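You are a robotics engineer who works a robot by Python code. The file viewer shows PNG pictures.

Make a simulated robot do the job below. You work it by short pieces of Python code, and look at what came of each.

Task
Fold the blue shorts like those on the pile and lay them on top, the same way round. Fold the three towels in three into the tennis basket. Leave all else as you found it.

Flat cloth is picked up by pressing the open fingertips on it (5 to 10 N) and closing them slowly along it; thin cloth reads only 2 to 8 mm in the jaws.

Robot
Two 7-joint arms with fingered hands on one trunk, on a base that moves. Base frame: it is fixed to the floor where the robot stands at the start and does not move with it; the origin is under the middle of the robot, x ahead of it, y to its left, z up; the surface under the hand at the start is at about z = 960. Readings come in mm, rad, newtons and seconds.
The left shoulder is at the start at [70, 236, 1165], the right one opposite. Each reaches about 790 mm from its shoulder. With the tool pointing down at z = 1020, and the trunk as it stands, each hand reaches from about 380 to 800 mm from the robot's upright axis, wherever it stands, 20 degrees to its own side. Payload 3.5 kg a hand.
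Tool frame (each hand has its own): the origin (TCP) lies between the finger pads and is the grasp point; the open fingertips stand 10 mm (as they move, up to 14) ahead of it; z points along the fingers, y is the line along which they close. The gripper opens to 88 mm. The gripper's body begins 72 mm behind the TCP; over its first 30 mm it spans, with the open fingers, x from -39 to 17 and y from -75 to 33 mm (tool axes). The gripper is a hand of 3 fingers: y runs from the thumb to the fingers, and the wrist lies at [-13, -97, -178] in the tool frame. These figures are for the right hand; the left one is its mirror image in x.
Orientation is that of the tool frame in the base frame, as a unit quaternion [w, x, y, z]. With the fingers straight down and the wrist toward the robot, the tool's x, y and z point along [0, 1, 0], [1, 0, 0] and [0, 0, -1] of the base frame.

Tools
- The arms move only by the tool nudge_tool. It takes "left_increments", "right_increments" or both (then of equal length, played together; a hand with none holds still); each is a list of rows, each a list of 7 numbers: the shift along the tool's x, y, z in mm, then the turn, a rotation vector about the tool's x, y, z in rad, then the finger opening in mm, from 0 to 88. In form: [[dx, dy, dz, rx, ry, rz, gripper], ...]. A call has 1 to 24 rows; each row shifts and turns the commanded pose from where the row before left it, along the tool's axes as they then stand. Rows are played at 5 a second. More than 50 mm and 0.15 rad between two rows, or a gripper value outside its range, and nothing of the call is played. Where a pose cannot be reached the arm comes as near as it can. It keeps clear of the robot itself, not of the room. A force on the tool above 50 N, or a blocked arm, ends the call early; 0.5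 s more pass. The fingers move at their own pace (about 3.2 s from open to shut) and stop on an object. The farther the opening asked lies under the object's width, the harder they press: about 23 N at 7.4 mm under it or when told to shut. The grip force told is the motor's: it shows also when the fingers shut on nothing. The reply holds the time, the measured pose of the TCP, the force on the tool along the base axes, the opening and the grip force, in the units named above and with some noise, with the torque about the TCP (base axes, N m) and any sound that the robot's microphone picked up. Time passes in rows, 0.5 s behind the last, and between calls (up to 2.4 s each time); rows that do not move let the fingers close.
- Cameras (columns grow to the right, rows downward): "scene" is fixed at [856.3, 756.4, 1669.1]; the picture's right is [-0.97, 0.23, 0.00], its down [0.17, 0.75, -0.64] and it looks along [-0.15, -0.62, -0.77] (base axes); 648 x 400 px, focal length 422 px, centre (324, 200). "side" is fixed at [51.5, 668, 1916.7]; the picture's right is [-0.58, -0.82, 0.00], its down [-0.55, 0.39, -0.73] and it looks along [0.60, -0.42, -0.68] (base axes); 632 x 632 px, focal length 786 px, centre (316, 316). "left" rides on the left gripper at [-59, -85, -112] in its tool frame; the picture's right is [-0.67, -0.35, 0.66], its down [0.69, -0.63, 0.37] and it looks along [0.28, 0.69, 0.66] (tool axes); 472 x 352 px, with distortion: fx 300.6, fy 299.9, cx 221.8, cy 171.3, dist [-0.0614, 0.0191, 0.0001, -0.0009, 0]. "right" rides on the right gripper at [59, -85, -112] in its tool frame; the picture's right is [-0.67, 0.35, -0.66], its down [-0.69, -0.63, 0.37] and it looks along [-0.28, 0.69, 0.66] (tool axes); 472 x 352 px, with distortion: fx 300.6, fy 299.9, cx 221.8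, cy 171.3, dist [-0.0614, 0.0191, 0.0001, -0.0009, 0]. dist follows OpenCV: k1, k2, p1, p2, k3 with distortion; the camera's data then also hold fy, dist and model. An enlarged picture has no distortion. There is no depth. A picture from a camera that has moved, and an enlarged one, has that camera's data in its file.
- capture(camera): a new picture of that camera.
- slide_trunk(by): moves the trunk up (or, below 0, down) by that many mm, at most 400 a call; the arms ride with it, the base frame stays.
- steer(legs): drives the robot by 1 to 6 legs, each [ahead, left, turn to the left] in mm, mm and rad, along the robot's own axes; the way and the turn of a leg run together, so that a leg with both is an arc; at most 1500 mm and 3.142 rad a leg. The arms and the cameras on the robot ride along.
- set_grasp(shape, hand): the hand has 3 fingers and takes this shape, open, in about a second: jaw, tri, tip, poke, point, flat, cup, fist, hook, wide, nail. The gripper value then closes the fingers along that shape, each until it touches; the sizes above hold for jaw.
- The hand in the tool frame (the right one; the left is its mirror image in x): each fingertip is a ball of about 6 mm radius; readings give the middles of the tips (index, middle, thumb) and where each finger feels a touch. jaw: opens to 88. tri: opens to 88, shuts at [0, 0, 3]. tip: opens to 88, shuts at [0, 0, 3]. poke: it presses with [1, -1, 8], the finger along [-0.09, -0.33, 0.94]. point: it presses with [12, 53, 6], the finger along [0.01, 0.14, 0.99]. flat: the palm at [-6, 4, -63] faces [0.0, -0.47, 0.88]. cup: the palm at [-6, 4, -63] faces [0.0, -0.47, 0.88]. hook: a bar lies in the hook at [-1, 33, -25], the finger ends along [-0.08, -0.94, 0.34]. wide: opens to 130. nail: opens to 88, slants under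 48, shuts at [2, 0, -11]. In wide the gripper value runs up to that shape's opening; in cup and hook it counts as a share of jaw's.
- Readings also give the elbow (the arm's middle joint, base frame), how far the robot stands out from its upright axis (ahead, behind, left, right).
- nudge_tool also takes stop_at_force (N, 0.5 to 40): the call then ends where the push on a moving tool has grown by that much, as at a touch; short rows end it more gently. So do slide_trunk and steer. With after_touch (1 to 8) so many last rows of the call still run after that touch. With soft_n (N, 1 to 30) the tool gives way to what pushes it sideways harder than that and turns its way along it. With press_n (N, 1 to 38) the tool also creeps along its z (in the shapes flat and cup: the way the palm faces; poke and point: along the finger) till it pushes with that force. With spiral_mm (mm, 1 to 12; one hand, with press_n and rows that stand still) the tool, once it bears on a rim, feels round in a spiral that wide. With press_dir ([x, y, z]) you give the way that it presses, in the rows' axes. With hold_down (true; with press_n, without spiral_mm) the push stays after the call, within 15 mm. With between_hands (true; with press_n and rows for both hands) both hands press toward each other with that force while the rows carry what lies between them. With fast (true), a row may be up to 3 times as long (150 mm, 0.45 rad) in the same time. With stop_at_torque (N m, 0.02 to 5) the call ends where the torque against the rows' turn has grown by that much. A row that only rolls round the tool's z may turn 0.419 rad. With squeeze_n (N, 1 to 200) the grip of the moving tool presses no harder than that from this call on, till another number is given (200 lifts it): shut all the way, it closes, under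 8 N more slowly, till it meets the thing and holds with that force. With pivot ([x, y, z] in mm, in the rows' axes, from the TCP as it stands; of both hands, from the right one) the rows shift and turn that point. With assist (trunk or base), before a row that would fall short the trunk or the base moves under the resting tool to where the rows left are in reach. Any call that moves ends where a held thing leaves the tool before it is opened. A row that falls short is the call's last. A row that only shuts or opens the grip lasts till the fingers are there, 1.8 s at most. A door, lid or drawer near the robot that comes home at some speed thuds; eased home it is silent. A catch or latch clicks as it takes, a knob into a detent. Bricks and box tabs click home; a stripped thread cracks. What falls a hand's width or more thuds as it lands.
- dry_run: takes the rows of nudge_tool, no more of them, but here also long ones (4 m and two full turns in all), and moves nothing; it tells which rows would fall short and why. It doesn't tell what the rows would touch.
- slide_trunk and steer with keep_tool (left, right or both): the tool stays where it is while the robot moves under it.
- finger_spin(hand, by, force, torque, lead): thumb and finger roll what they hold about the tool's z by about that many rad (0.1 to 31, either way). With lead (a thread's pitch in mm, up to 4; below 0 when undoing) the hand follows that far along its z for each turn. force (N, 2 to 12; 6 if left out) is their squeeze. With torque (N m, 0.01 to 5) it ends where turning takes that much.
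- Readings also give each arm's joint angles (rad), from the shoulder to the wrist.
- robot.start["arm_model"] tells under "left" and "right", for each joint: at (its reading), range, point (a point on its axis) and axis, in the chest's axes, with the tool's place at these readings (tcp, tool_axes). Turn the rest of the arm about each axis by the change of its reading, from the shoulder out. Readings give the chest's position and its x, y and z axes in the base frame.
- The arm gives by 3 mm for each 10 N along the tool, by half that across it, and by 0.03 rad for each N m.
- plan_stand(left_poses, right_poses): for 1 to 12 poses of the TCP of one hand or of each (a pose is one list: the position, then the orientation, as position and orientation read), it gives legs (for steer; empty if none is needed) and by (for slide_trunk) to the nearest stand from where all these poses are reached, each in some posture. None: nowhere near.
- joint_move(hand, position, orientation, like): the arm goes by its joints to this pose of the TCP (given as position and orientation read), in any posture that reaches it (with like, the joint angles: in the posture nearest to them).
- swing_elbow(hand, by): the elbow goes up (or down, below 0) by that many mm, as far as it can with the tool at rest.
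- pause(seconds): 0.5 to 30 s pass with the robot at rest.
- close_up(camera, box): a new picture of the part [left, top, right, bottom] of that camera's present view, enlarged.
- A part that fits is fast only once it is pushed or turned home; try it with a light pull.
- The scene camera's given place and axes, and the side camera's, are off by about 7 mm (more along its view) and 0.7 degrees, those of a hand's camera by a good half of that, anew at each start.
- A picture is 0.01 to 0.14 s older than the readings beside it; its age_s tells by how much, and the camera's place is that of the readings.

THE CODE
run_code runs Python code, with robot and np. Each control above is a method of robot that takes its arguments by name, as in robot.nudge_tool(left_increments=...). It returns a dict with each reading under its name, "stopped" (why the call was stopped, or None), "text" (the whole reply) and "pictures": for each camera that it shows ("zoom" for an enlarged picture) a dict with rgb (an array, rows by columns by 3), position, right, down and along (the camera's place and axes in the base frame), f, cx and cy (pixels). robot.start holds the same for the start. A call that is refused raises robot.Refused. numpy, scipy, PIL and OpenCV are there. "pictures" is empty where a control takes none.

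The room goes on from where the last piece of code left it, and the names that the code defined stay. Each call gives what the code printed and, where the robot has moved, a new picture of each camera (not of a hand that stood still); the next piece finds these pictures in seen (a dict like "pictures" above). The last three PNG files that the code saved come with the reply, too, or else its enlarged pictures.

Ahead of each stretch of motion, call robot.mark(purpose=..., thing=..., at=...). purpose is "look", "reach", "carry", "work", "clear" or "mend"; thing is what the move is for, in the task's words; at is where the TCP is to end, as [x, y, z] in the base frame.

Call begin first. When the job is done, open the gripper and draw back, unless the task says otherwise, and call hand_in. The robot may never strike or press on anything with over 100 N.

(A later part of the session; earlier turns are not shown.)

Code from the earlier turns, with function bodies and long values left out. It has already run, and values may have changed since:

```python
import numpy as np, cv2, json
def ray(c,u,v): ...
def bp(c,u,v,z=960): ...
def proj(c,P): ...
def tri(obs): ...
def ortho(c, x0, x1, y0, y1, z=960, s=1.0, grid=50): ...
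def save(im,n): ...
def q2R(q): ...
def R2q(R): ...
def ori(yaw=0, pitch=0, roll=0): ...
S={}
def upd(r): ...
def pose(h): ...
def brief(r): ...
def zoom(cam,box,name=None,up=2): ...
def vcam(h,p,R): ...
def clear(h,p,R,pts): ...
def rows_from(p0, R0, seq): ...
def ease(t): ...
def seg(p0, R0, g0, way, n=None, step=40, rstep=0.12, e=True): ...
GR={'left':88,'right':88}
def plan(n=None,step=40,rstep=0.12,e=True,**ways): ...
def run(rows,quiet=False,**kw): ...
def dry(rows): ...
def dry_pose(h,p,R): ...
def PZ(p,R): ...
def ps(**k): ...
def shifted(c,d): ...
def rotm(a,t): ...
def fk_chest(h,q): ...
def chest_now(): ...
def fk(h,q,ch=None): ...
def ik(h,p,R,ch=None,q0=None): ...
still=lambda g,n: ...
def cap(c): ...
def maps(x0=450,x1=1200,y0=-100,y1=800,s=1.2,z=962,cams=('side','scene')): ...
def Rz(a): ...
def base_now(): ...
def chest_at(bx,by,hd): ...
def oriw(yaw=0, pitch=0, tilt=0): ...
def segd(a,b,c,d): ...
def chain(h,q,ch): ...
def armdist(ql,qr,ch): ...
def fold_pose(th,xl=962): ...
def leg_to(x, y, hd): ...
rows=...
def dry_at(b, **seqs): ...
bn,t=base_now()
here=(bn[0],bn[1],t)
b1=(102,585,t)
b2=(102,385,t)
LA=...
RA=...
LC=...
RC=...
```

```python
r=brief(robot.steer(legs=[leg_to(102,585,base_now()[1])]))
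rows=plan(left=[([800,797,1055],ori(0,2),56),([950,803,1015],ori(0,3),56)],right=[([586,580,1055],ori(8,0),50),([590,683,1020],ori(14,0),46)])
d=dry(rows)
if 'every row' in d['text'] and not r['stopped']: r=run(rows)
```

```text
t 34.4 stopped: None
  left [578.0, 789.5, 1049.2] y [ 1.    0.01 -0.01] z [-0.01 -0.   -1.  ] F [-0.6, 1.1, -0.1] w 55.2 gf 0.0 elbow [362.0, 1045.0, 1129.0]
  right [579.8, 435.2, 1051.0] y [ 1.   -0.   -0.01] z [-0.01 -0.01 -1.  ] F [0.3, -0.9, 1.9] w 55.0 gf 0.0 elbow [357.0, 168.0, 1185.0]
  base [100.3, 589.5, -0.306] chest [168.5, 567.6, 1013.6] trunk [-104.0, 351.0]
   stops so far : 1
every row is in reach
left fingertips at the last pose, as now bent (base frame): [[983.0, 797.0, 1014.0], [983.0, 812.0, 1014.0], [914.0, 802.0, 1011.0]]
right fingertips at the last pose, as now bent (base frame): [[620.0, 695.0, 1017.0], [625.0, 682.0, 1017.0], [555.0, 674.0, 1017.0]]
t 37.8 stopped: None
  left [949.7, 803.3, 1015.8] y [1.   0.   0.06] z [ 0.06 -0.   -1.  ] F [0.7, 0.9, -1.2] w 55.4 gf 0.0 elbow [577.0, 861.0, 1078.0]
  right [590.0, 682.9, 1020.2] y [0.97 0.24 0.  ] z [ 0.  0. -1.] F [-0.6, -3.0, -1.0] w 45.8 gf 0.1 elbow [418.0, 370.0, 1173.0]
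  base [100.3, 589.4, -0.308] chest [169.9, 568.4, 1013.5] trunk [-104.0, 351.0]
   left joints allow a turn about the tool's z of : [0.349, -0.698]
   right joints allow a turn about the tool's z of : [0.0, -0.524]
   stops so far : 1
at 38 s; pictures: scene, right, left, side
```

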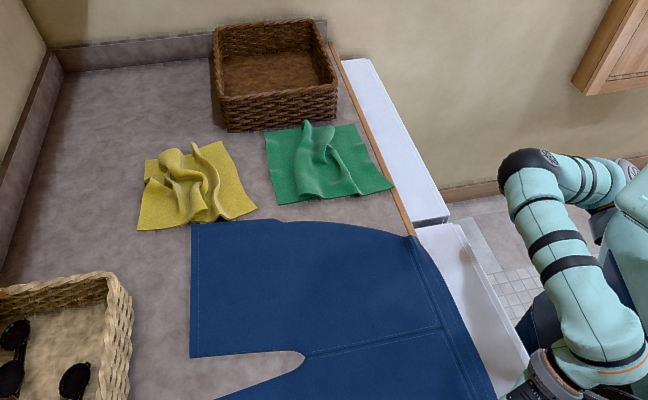

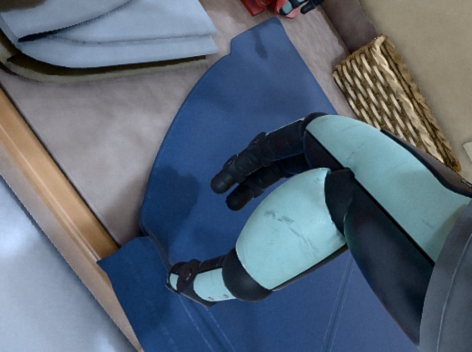

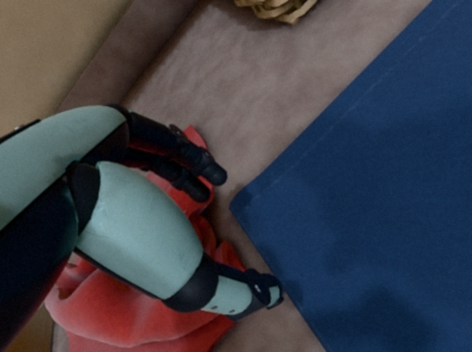

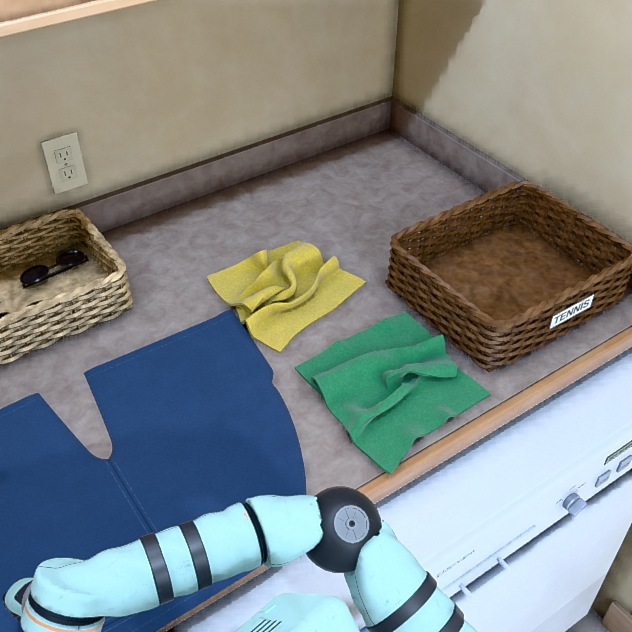

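```python
P5=dict(seen)
a=ortho(P5['left'],850,1100,700,950,z=963,s=2.5,grid=25); b=ortho(P5['right'],500,750,600,850,z=963,s=2.5,grid=25)
save(np.hstack([a,b]),'o1.png')
z=zoom('right',[0,0,240,110],'z1.png')
z=zoom('right',[80,200,240,320],'z2.png')
```

```text
at 38 s; pictures: o1.png, z1.png, z2.png
```

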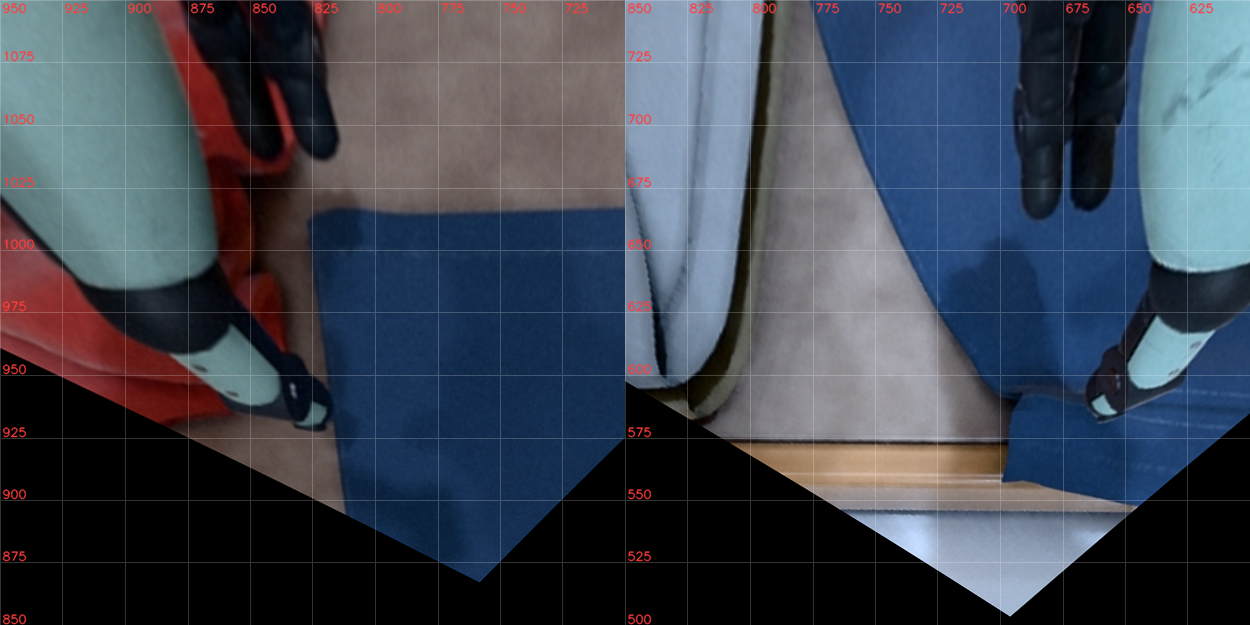

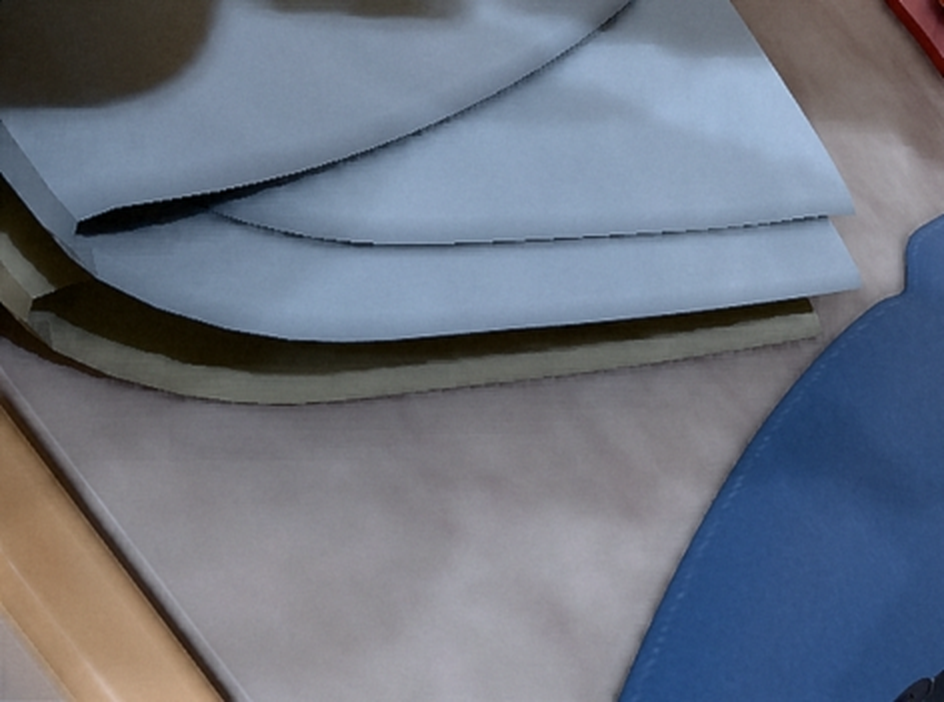

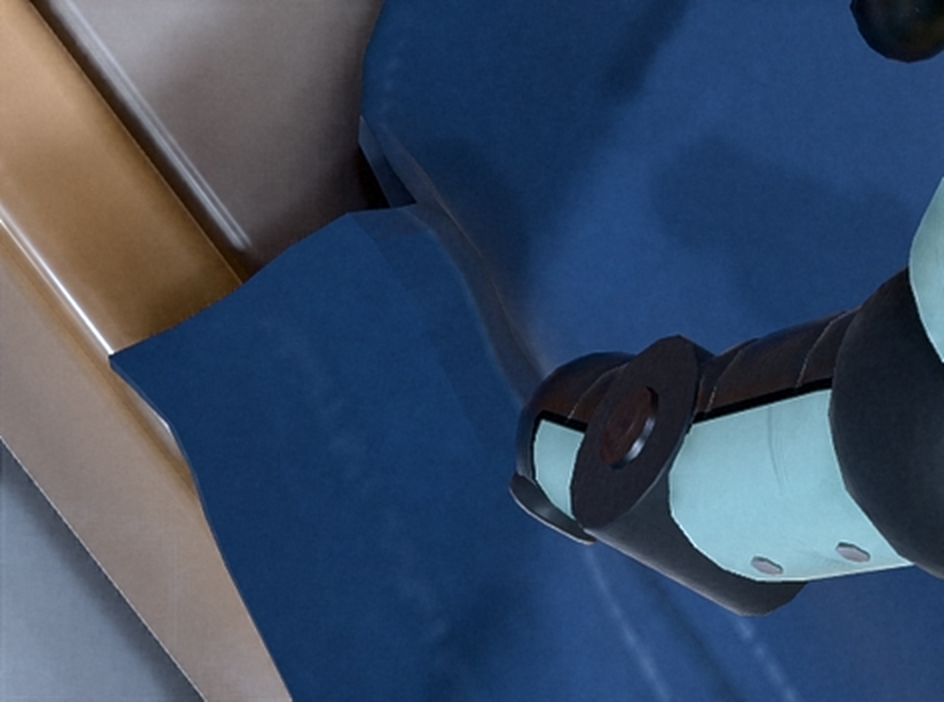

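```python
rows=plan(left=[([953,805,975],ori(0,0.7),56)],right=[([590,688,976],ori(12,0),36)],n=4)
d=dry(rows)
if 'every row' in d['text']:
    r=run(rows,quiet=True)
    r=brief(robot.nudge_tool(left_increments=still(56,6),right_increments=still(36,6),press_n=7))
    print(S['left_fingertips'],S['right_fingertips'])
```

```text
every row is in reach
left fingertips at the last pose, as now bent (base frame): [[986.0, 799.0, 972.0], [986.0, 814.0, 972.0], [917.0, 804.0, 971.0]]
right fingertips at the last pose, as now bent (base frame): [[617.0, 699.0, 973.0], [620.0, 685.0, 973.0], [560.0, 681.0, 973.0]]
t 40.9 stopped: None
  left [951.3, 803.9, 970.7] y [ 1.   -0.    0.01] z [ 0.01  0.   -1.  ] F [1.7, 1.3, 7.8] w 55.2 gf 0.1 elbow [581.0, 862.0, 1057.0]
  right [588.6, 687.3, 972.5] y [0.98 0.21 0.  ] z [ 0.  0. -1.] F [-0.9, -2.2, 6.2] w 36.6 gf 6.8 elbow [419.0, 377.0, 1167.0]
  base [100.3, 589.4, -0.308] chest [168.4, 567.8, 1013.1] trunk [-104.0, 351.0]
   left_mean force : [1.28, 1.45, 5.66]
   right_mean force : [0.33, -1.64, 5.39]
   left joints allow a turn about the tool's z of : [0.349, -0.698]
   right joints allow a turn about the tool's z of : [0.0, -0.698]
   stops so far : 1
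[[-5.1, 33.7, 3.3], [8.3, 34.0, 3.0], [-0.1, -33.7, 2.0]] [[4.6, 24.4, 2.8], [-8.7, 22.4, 2.5], [0.5, -23.8, 1.9]]
at 41 s; pictures: scene, right, left, side
```

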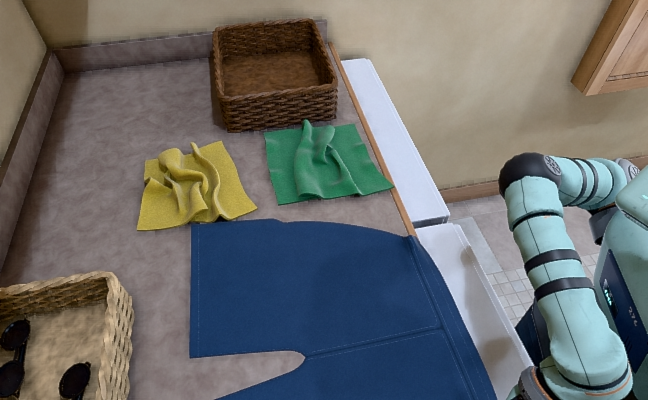

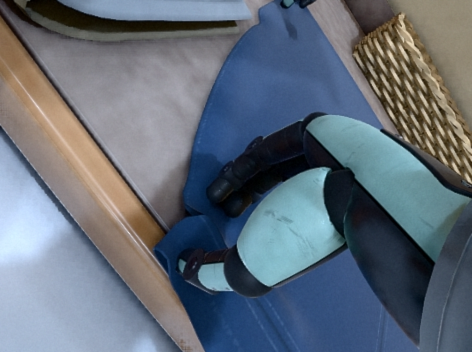

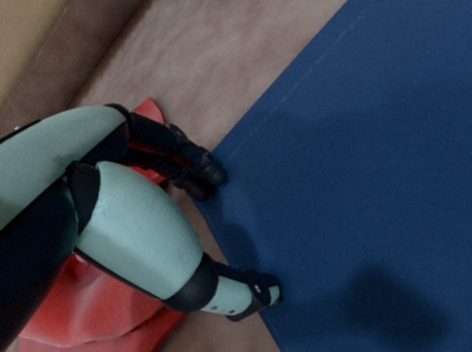

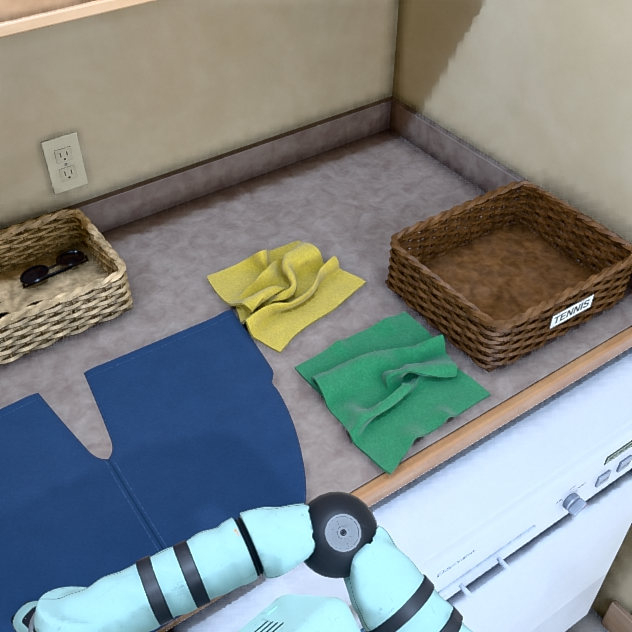

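```python
def close_rows(g0,shift,n=12,extra=2):
    gs=np.linspace(g0,4,n+1)[1:]
    return [[0,shift/n,0,0,0,0,float(g)] for g in gs]+[[0,0,0,0,0,0,0]]*extra
r=brief(robot.nudge_tool(left_increments=close_rows(56,-22),right_increments=close_rows(36,12),press_n=7)); GR.update(left=0,right=0)
print(S['left_fingertips'],S['right_fingertips'])
z=zoom('left',[130,130,350,330],'z1.png'); z=zoom('right',[100,140,320,330],'z2.png')
```

```text
t 44.5 stopped: None
  left [928.7, 804.6, 970.1] y [1.   0.   0.02] z [ 0.02 -0.   -1.  ] F [0.4, 1.5, 9.7] w 8.1 gf 23.6 elbow [569.0, 896.0, 1048.0]
  right [599.8, 689.9, 972.2] y [0.98 0.21 0.  ] z [ 0.  0. -1.] F [-1.5, -1.3, 7.4] w 7.4 gf 23.0 elbow [421.0, 382.0, 1163.0]
  base [100.3, 589.4, -0.306] chest [167.5, 568.1, 1013.2] trunk [-104.0, 351.0]
   left_mean force : [1.05, 1.09, 9.04]
   right_mean force : [-1.72, -1.62, 7.76]
   left joints allow a turn about the tool's z of : [0.698, -1.047]
   right joints allow a turn about the tool's z of : [0.0, -0.698]
   stops so far : 1
[[-8.0, 10.1, 1.6], [9.0, 8.1, 1.5], [-3.7, 0.7, -1.1]] [[1.2, 9.6, 2.9], [-10.6, 7.3, 2.5], [0.1, -3.1, -1.0]]
at 44 s; pictures: scene, right, left, side, z1.png, z2.png
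```

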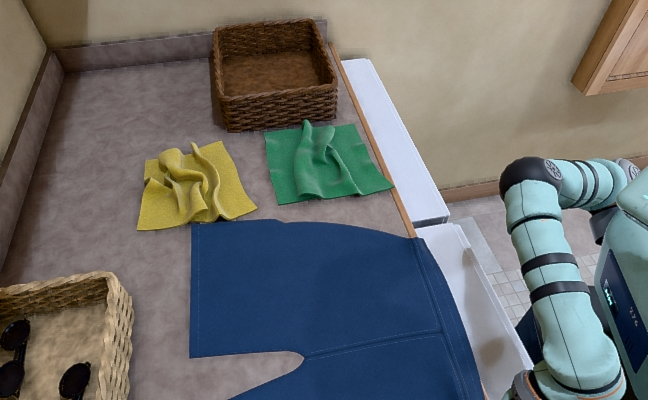

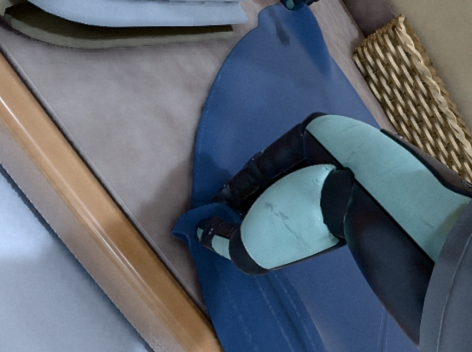

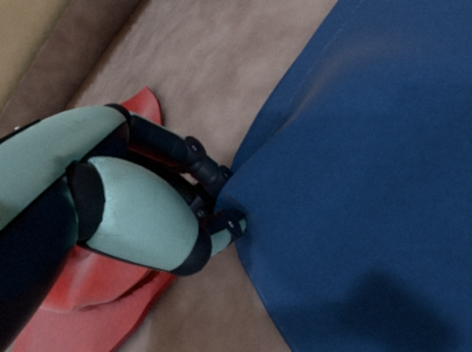

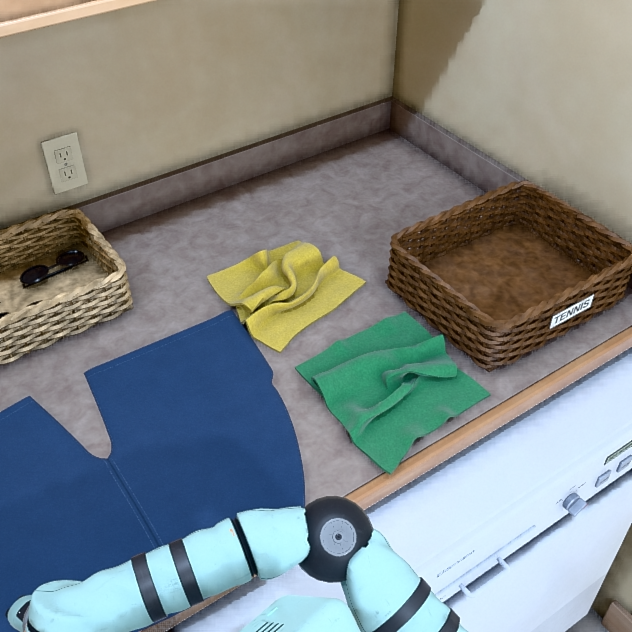

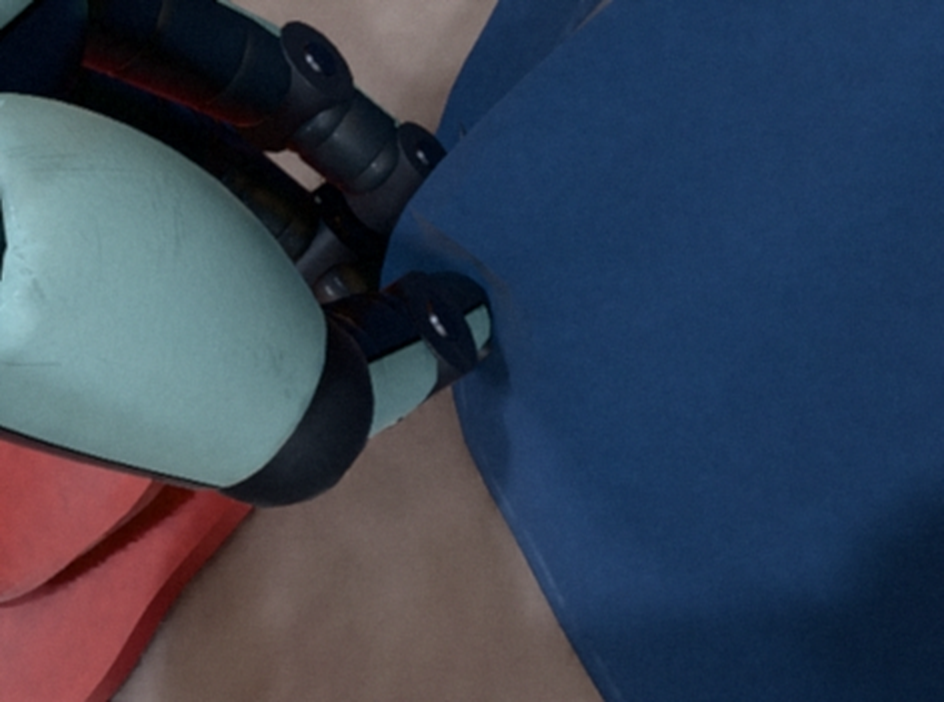

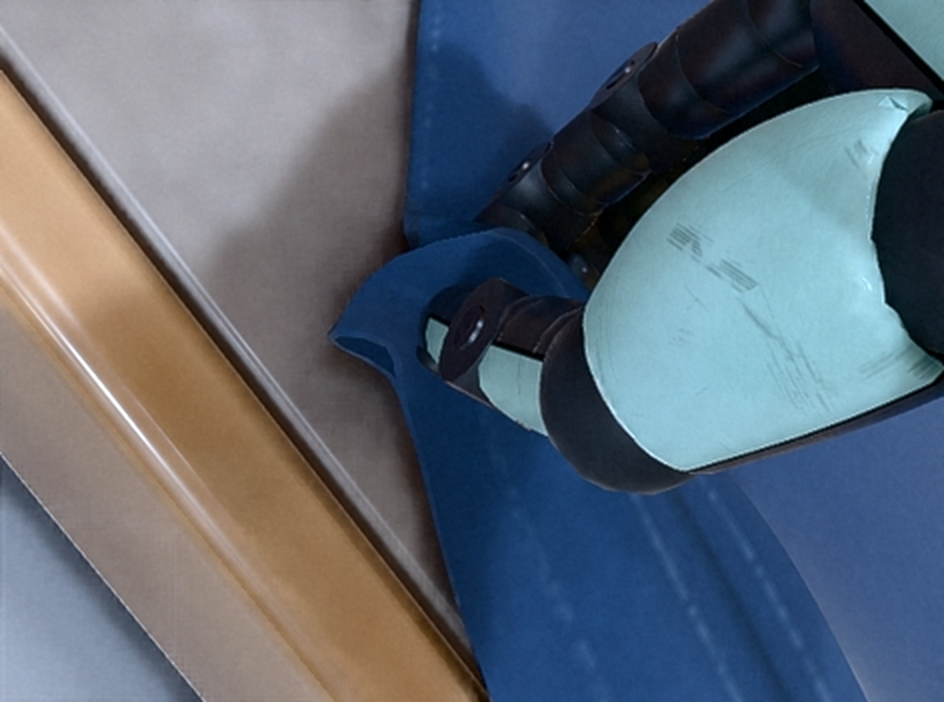

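```python
robot.mark(purpose='work',thing='blue shorts, fold left half onto right half',at=[928,212,985])
rows=plan(left=[([928,797,1030],ori(0,6),0),([928,755,1105],ori(-2,14),0),([928,680,1160],oriw(-5,22,4),0)],
          right=[([600,686,1003],ori(12,0),0),([600,672,1040],oriw(12,0,6),0),([600,648,1070],oriw(12,0,12),0)],step=25)
d=dry(rows)
if 'every row' in d['text']: r=run(rows)
```

```text
every row is in reach
left fingertips at the last pose, as now bent (base frame): [[940.0, 670.0, 1156.0], [939.0, 687.0, 1157.0], [930.0, 676.0, 1156.0]]
right fingertips at the last pose, as now bent (base frame): [[611.0, 652.0, 1065.0], [611.0, 641.0, 1064.0], [598.0, 648.0, 1067.0]]
t 47.4 stopped: None
  left [929.9, 679.1, 1155.0] y [ 0.92 -0.11  0.37] z [ 0.37  0.03 -0.93] F [0.9, 0.7, -1.1] w 6.9 gf 23.1 elbow [577.0, 824.0, 1117.0]
  right [601.7, 648.2, 1067.0] y [0.98 0.2  0.04] z [-0.    0.2  -0.98] F [-0.2, 1.0, -0.2] w 6.9 gf 23.1 elbow [410.0, 313.0, 1190.0]
  base [100.3, 589.4, -0.306] chest [170.3, 567.4, 1012.9] trunk [-104.0, 351.0]
   left joints allow a turn about the tool's z of : [0.698, -0.873]
   right joints allow a turn about the tool's z of : [0.698, -0.524]
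   stops so far : 1
at 48 s; pictures: scene, right, left, side
```

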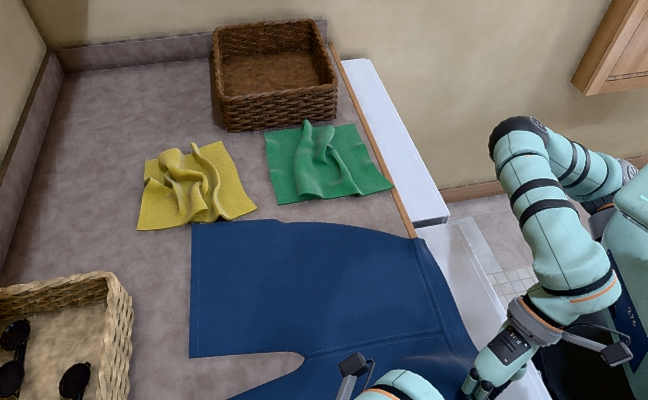

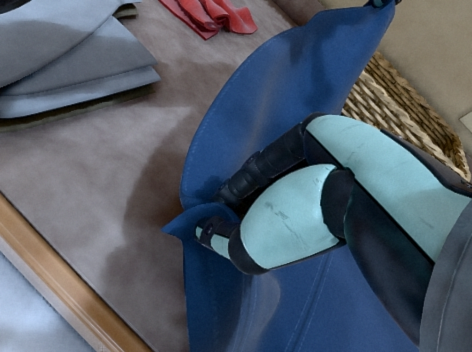

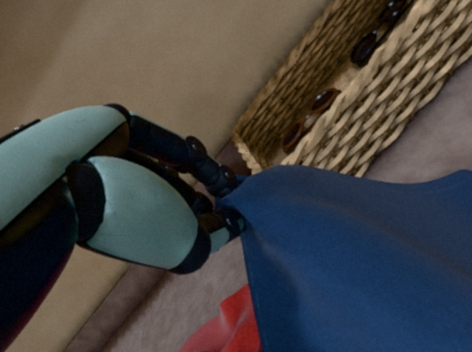

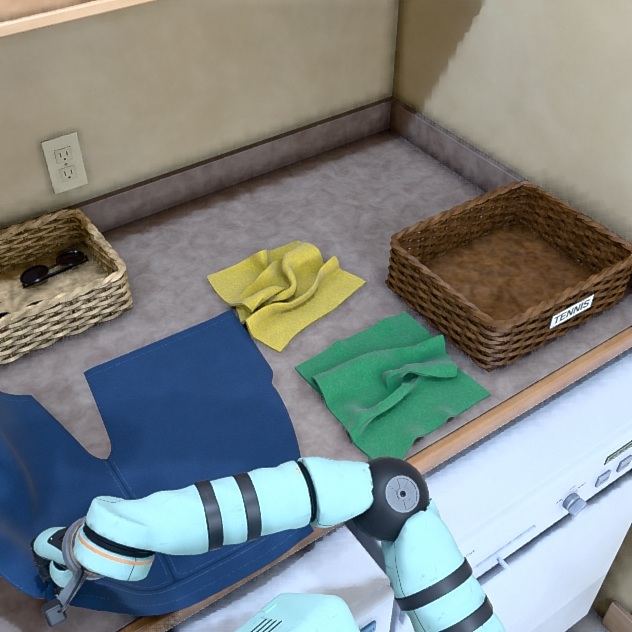

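```python
r=brief(robot.steer(legs=[leg_to(98,360,base_now()[1])]))
```

```text
t 50.5 stopped: None
  left [928.1, 451.5, 1155.0] y [ 0.92 -0.11  0.36] z [ 0.37  0.03 -0.93] F [-0.8, -0.4, 0.1] w 6.9 gf 22.7 elbow [575.0, 595.0, 1117.9]
  right [599.8, 420.4, 1066.8] y [0.98 0.2  0.04] z [-0.    0.2  -0.98] F [-0.6, -1.1, 0.7] w 6.9 gf 23.1 elbow [408.0, 85.0, 1190.0]
  base [103.0, 359.3, -0.298] chest [168.5, 339.2, 1012.9] trunk [-103.0, 351.0]
   stops so far : 1
at 51 s; pictures: scene, right, left, side
```

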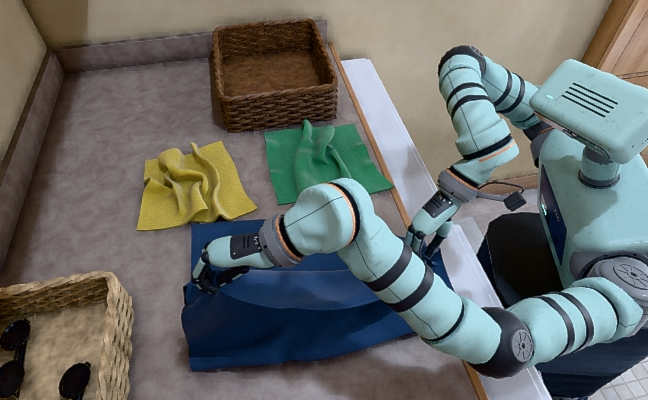

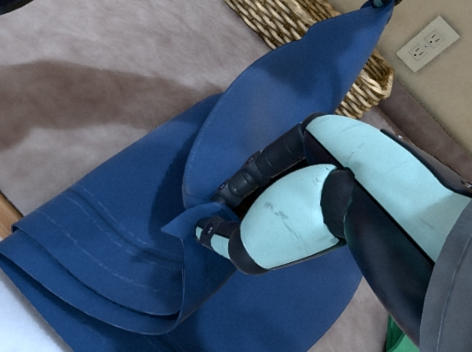

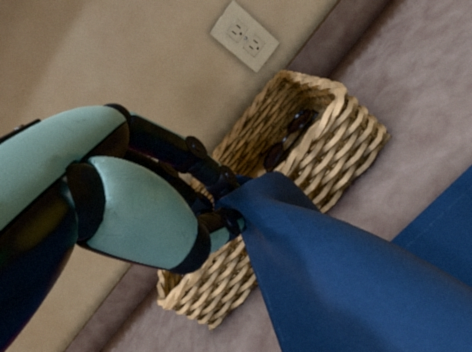

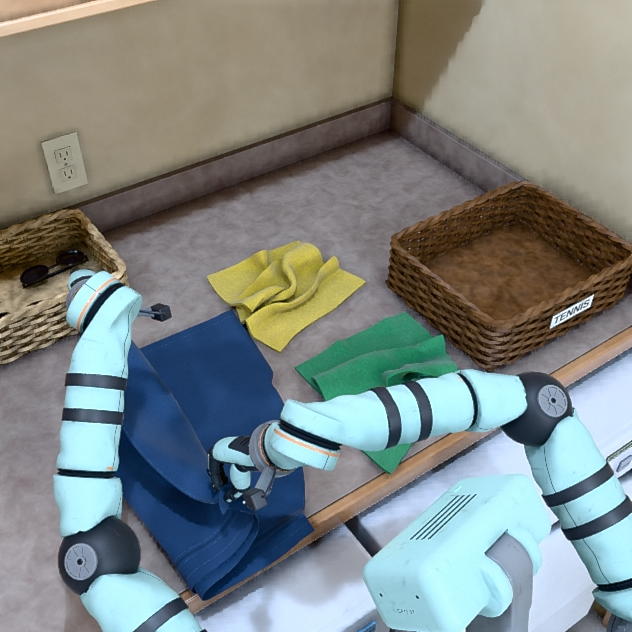

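```python
for tl,pt,yw in ((45,25,-20),(40,30,-22),(30,30,-22),(15,30,-22)):
    rows=plan(left=[([928,360,1135],oriw(-10,24,tl*.35),0),([928,275,1080],oriw(-16,pt,tl*.7),0),([928,222,1000],oriw(yw,pt,tl),0)],
          right=[([600,385,1055],oriw(10,0,26),0),([600,352,1028],oriw(8,0,42),0),([600,333,995],oriw(5,0,55),0)],step=25)
    d=dry(rows)
    if 'every row' in d['text']: break
print(tl,pt,yw)
if 'every row' in d['text']: r=run(rows); maps(450,1100,100,650,s=1.6,z=965)
```

```text
left hand would fall short: row 11, 12, 13, 14 (row 11: the arm is stretched; short by 21.0 mm and 0.052 rad; no clear posture reaches the last pose from here; it does with the base 100.0 mm ahead and 0.0 to the left; it does with the tool turned by [-0.175, -0.349, -0.349] rad about the base axes; with assist the robot looks for a place from which the rows are in reach)
left fingertips at the last pose, as now bent (base frame): [[935.0, 212.0, 992.0], [937.0, 225.0, 1006.0], [929.0, 219.0, 999.0]]
right fingertips at the last pose, as now bent (base frame): [[610.0, 337.0, 996.0], [609.0, 329.0, 987.0], [597.0, 333.0, 996.0]]
every row is in reach
left fingertips at the last pose, as now bent (base frame): [[934.0, 211.0, 994.0], [938.0, 225.0, 1005.0], [929.0, 219.0, 1000.0]]
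right fingertips at the last pose, as now bent (base frame): [[610.0, 337.0, 996.0], [609.0, 329.0, 987.0], [597.0, 333.0, 996.0]]
40 30 -22
t 55.6 stopped: None
  left [929.4, 219.0, 1000.4] y [ 0.8  -0.57  0.18] z [ 0.47  0.41 -0.78] F [-0.3, 1.0, -0.8] w 6.7 gf 23.0 elbow [529.0, 363.0, 1082.0]
  right [598.9, 331.7, 995.5] y [1.   0.05 0.07] z [-0.    0.82 -0.57] F [-1.5, -1.2, 1.4] w 6.7 gf 22.9 elbow [395.0, -84.0, 1016.0]
  base [103.0, 359.4, -0.298] chest [166.9, 337.4, 1015.6] trunk [-103.0, 351.0]
   left joints allow a turn about the tool's z of : [0.0, -0.175]
   right joints allow a turn about the tool's z of : [1.396, -0.524]
   stops so far : 1
at 56 s; pictures: scene, right, left, side, o_side.png, o_scene.png
```

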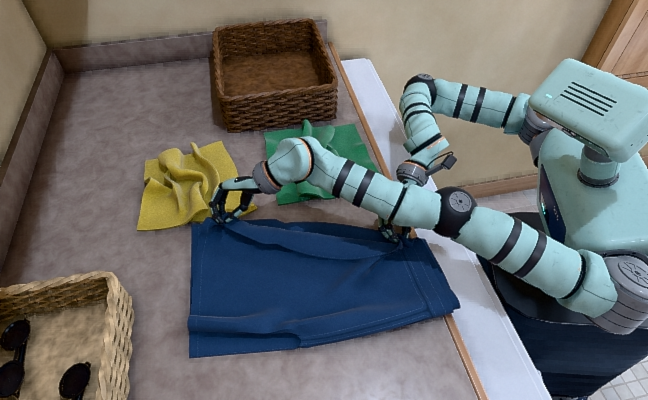

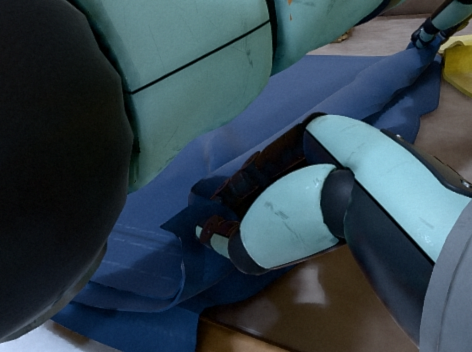

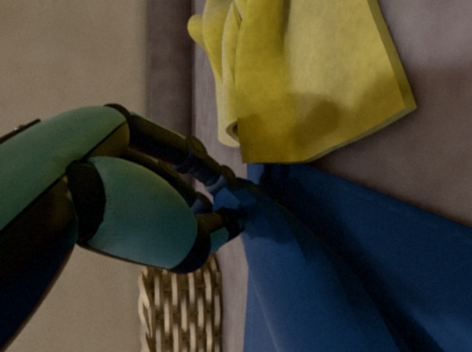

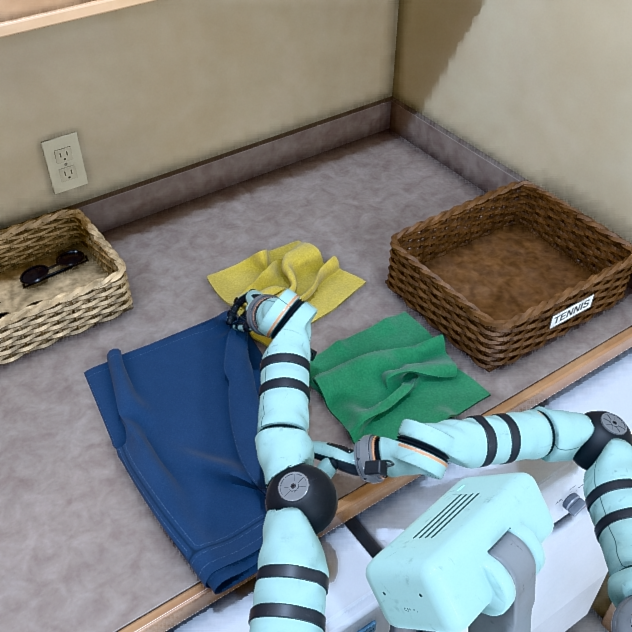

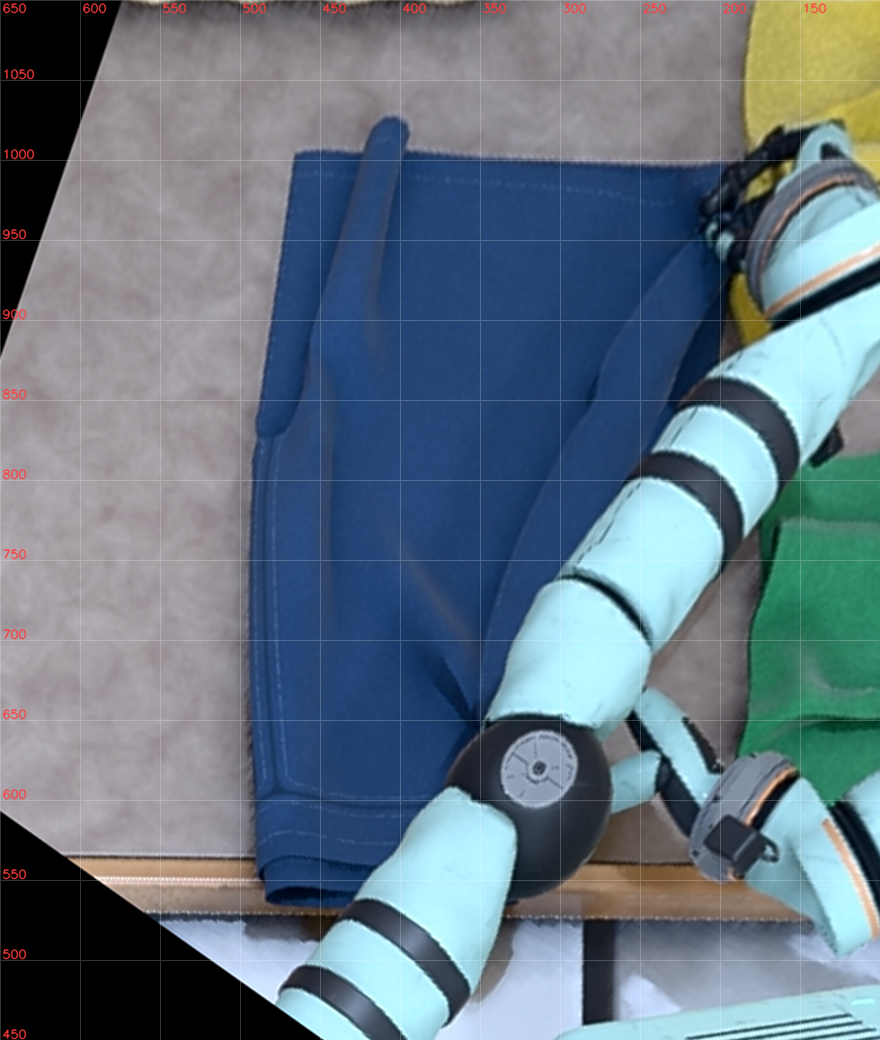

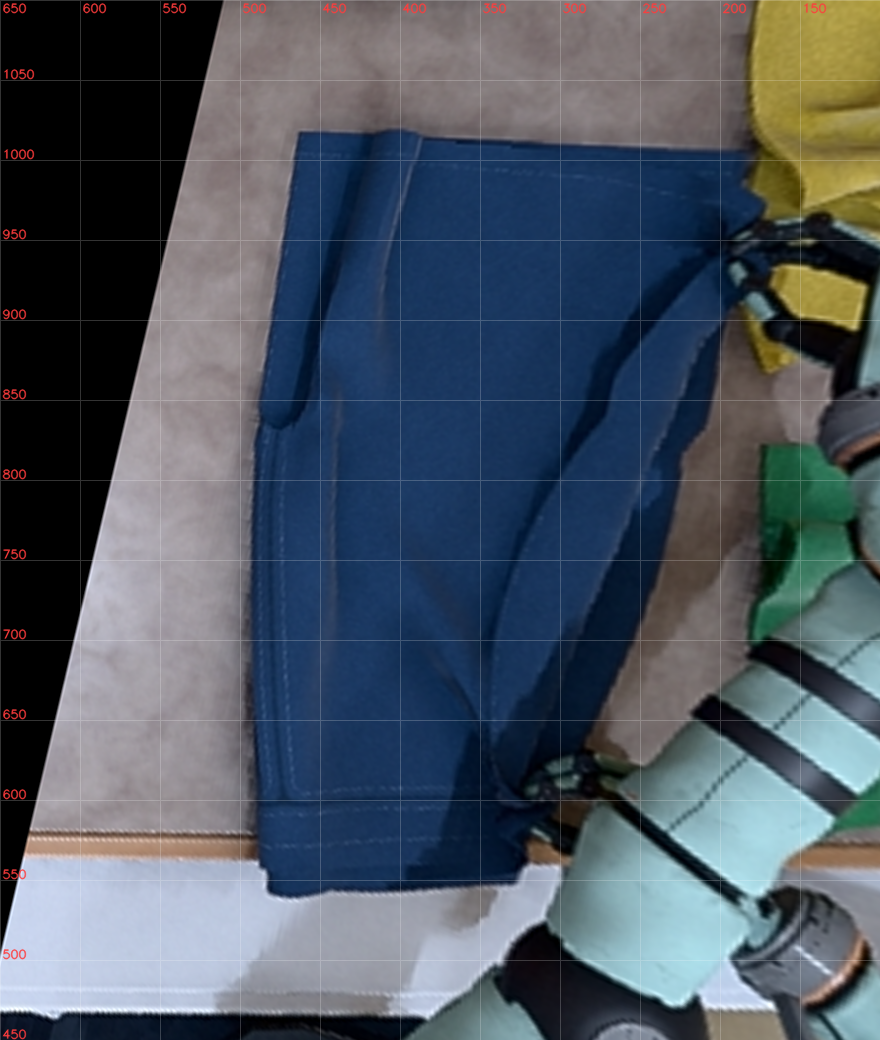

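```python
def arc(th,rl=293,rr=172,yc=500):
    a=np.radians(th); u=(th-90)/90
    pl=[928,yc+rl*np.cos(a),970+rl*np.sin(a)]; pr=[600,yc+rr*np.cos(a),972+rr*np.sin(a)]
    return (pl,oriw(-8-14*u,32-2*u,22+18*u),0),(pr,oriw(8-3*u,0,40+10*u),0)
ths=(155,135,120,108)
rows=plan(left=[arc(t_)[0] for t_ in ths],right=[arc(t_)[1] for t_ in ths],step=30)
d=dry(rows)
if 'every row' in d['text']:
    robot.mark(purpose='mend',thing='blue shorts, rolled-under leg edge',at=arc(108)[0][0])
    r=run(rows)
    z=zoom('scene',[140,200,460,400],'z1.png'); z=zoom('side',[40,300,340,600],'z2.png')
```

```text
left hand would fall short: row 2, 5 (row 2: the arm is stretched; short by 20.0 mm and 0.017 rad; another posture of the arm reaches the last pose; with assist the robot looks for a place from which the rows are in reach)
right hand would fall short: row 5 (row 5: the arm would meet the other arm; short by 9.0 mm and 0.017 rad; another posture of the arm reaches the last pose; with assist the robot looks for a place from which the rows are in reach)
left fingertips at the last pose, as now bent (base frame): [[935.0, 402.0, 1245.0], [935.0, 418.0, 1253.0], [928.0, 410.0, 1248.0]]
right fingertips at the last pose, as now bent (base frame): [[611.0, 452.0, 1135.0], [611.0, 443.0, 1128.0], [599.0, 448.0, 1135.0]]
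at 56 s; pictures: scene, side
```

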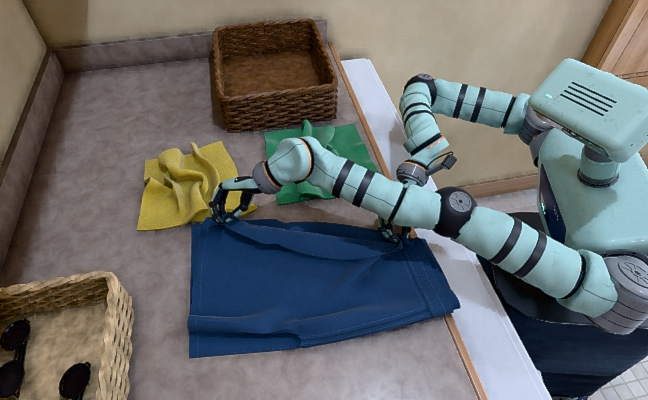

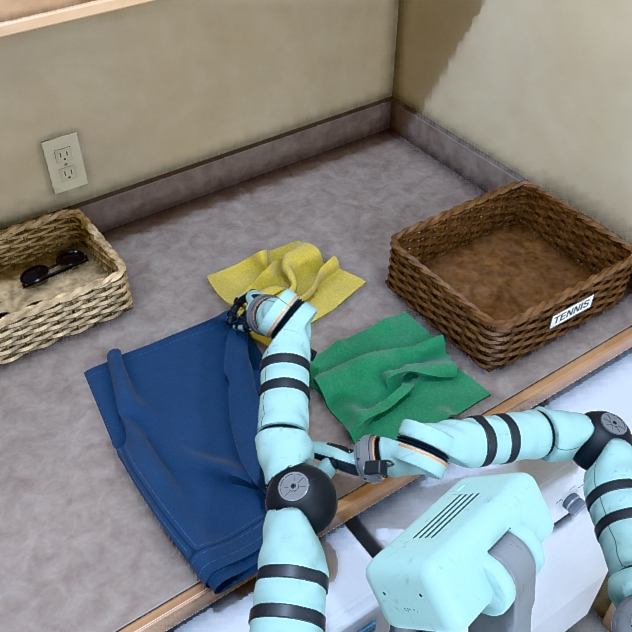

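```python
def arc(th,rl=293,rr=172,yc=500):
    a=np.radians(th); u=(th-90)/90
    pl=[927,yc+rl*np.cos(a),970+rl*np.sin(a)]; pr=[600,yc+rr*np.cos(a),972+rr*np.sin(a)]
    return (pl,oriw(-12-12*u,42-8*u,10+22*u),0),(pr,oriw(8-3*u,0,42+10*u),0)
rows=plan(left=[arc(t_)[0] for t_ in ths],right=[arc(t_)[1] for t_ in ths],step=30)
d=dry(rows)
if 'every row' in d['text']:
    robot.mark(purpose='mend',thing='blue shorts, rolled-under leg edge',at=arc(108)[0][0])
    r=run(rows)
    z=zoom('scene',[140,200,460,400],'z1.png'); z=zoom('side',[40,300,340,600],'z2.png')
```

```text
every row is in reach
left fingertips at the last pose, as now bent (base frame): [[933.0, 401.0, 1249.0], [934.0, 419.0, 1253.0], [926.0, 410.0, 1249.0]]
right fingertips at the last pose, as now bent (base frame): [[611.0, 452.0, 1135.0], [611.0, 443.0, 1128.0], [598.0, 448.0, 1135.0]]
t 59.8 stopped: None
  left [926.4, 412.3, 1247.1] y [ 0.74 -0.34  0.58] z [ 0.62  0.03 -0.78] F [0.2, 0.8, -2.8] w 6.7 gf 22.8 elbow [567.0, 577.0, 1144.0]
  right [601.6, 449.1, 1134.8] y [0.99 0.08 0.09] z [ 0.    0.7  -0.71] F [-0.8, -1.1, 0.8] w 6.7 gf 22.7 elbow [423.0, 48.0, 1154.0]
  base [103.0, 359.3, -0.298] chest [168.6, 338.5, 1012.6] trunk [-103.0, 351.0]
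   left joints allow a turn about the tool's z of : [0.524, -0.873]
   right joints allow a turn about the tool's z of : [1.047, -0.873]
   stops so far : 1
at 61 s; pictures: scene, right, left, side, z1.png, z2.png
```

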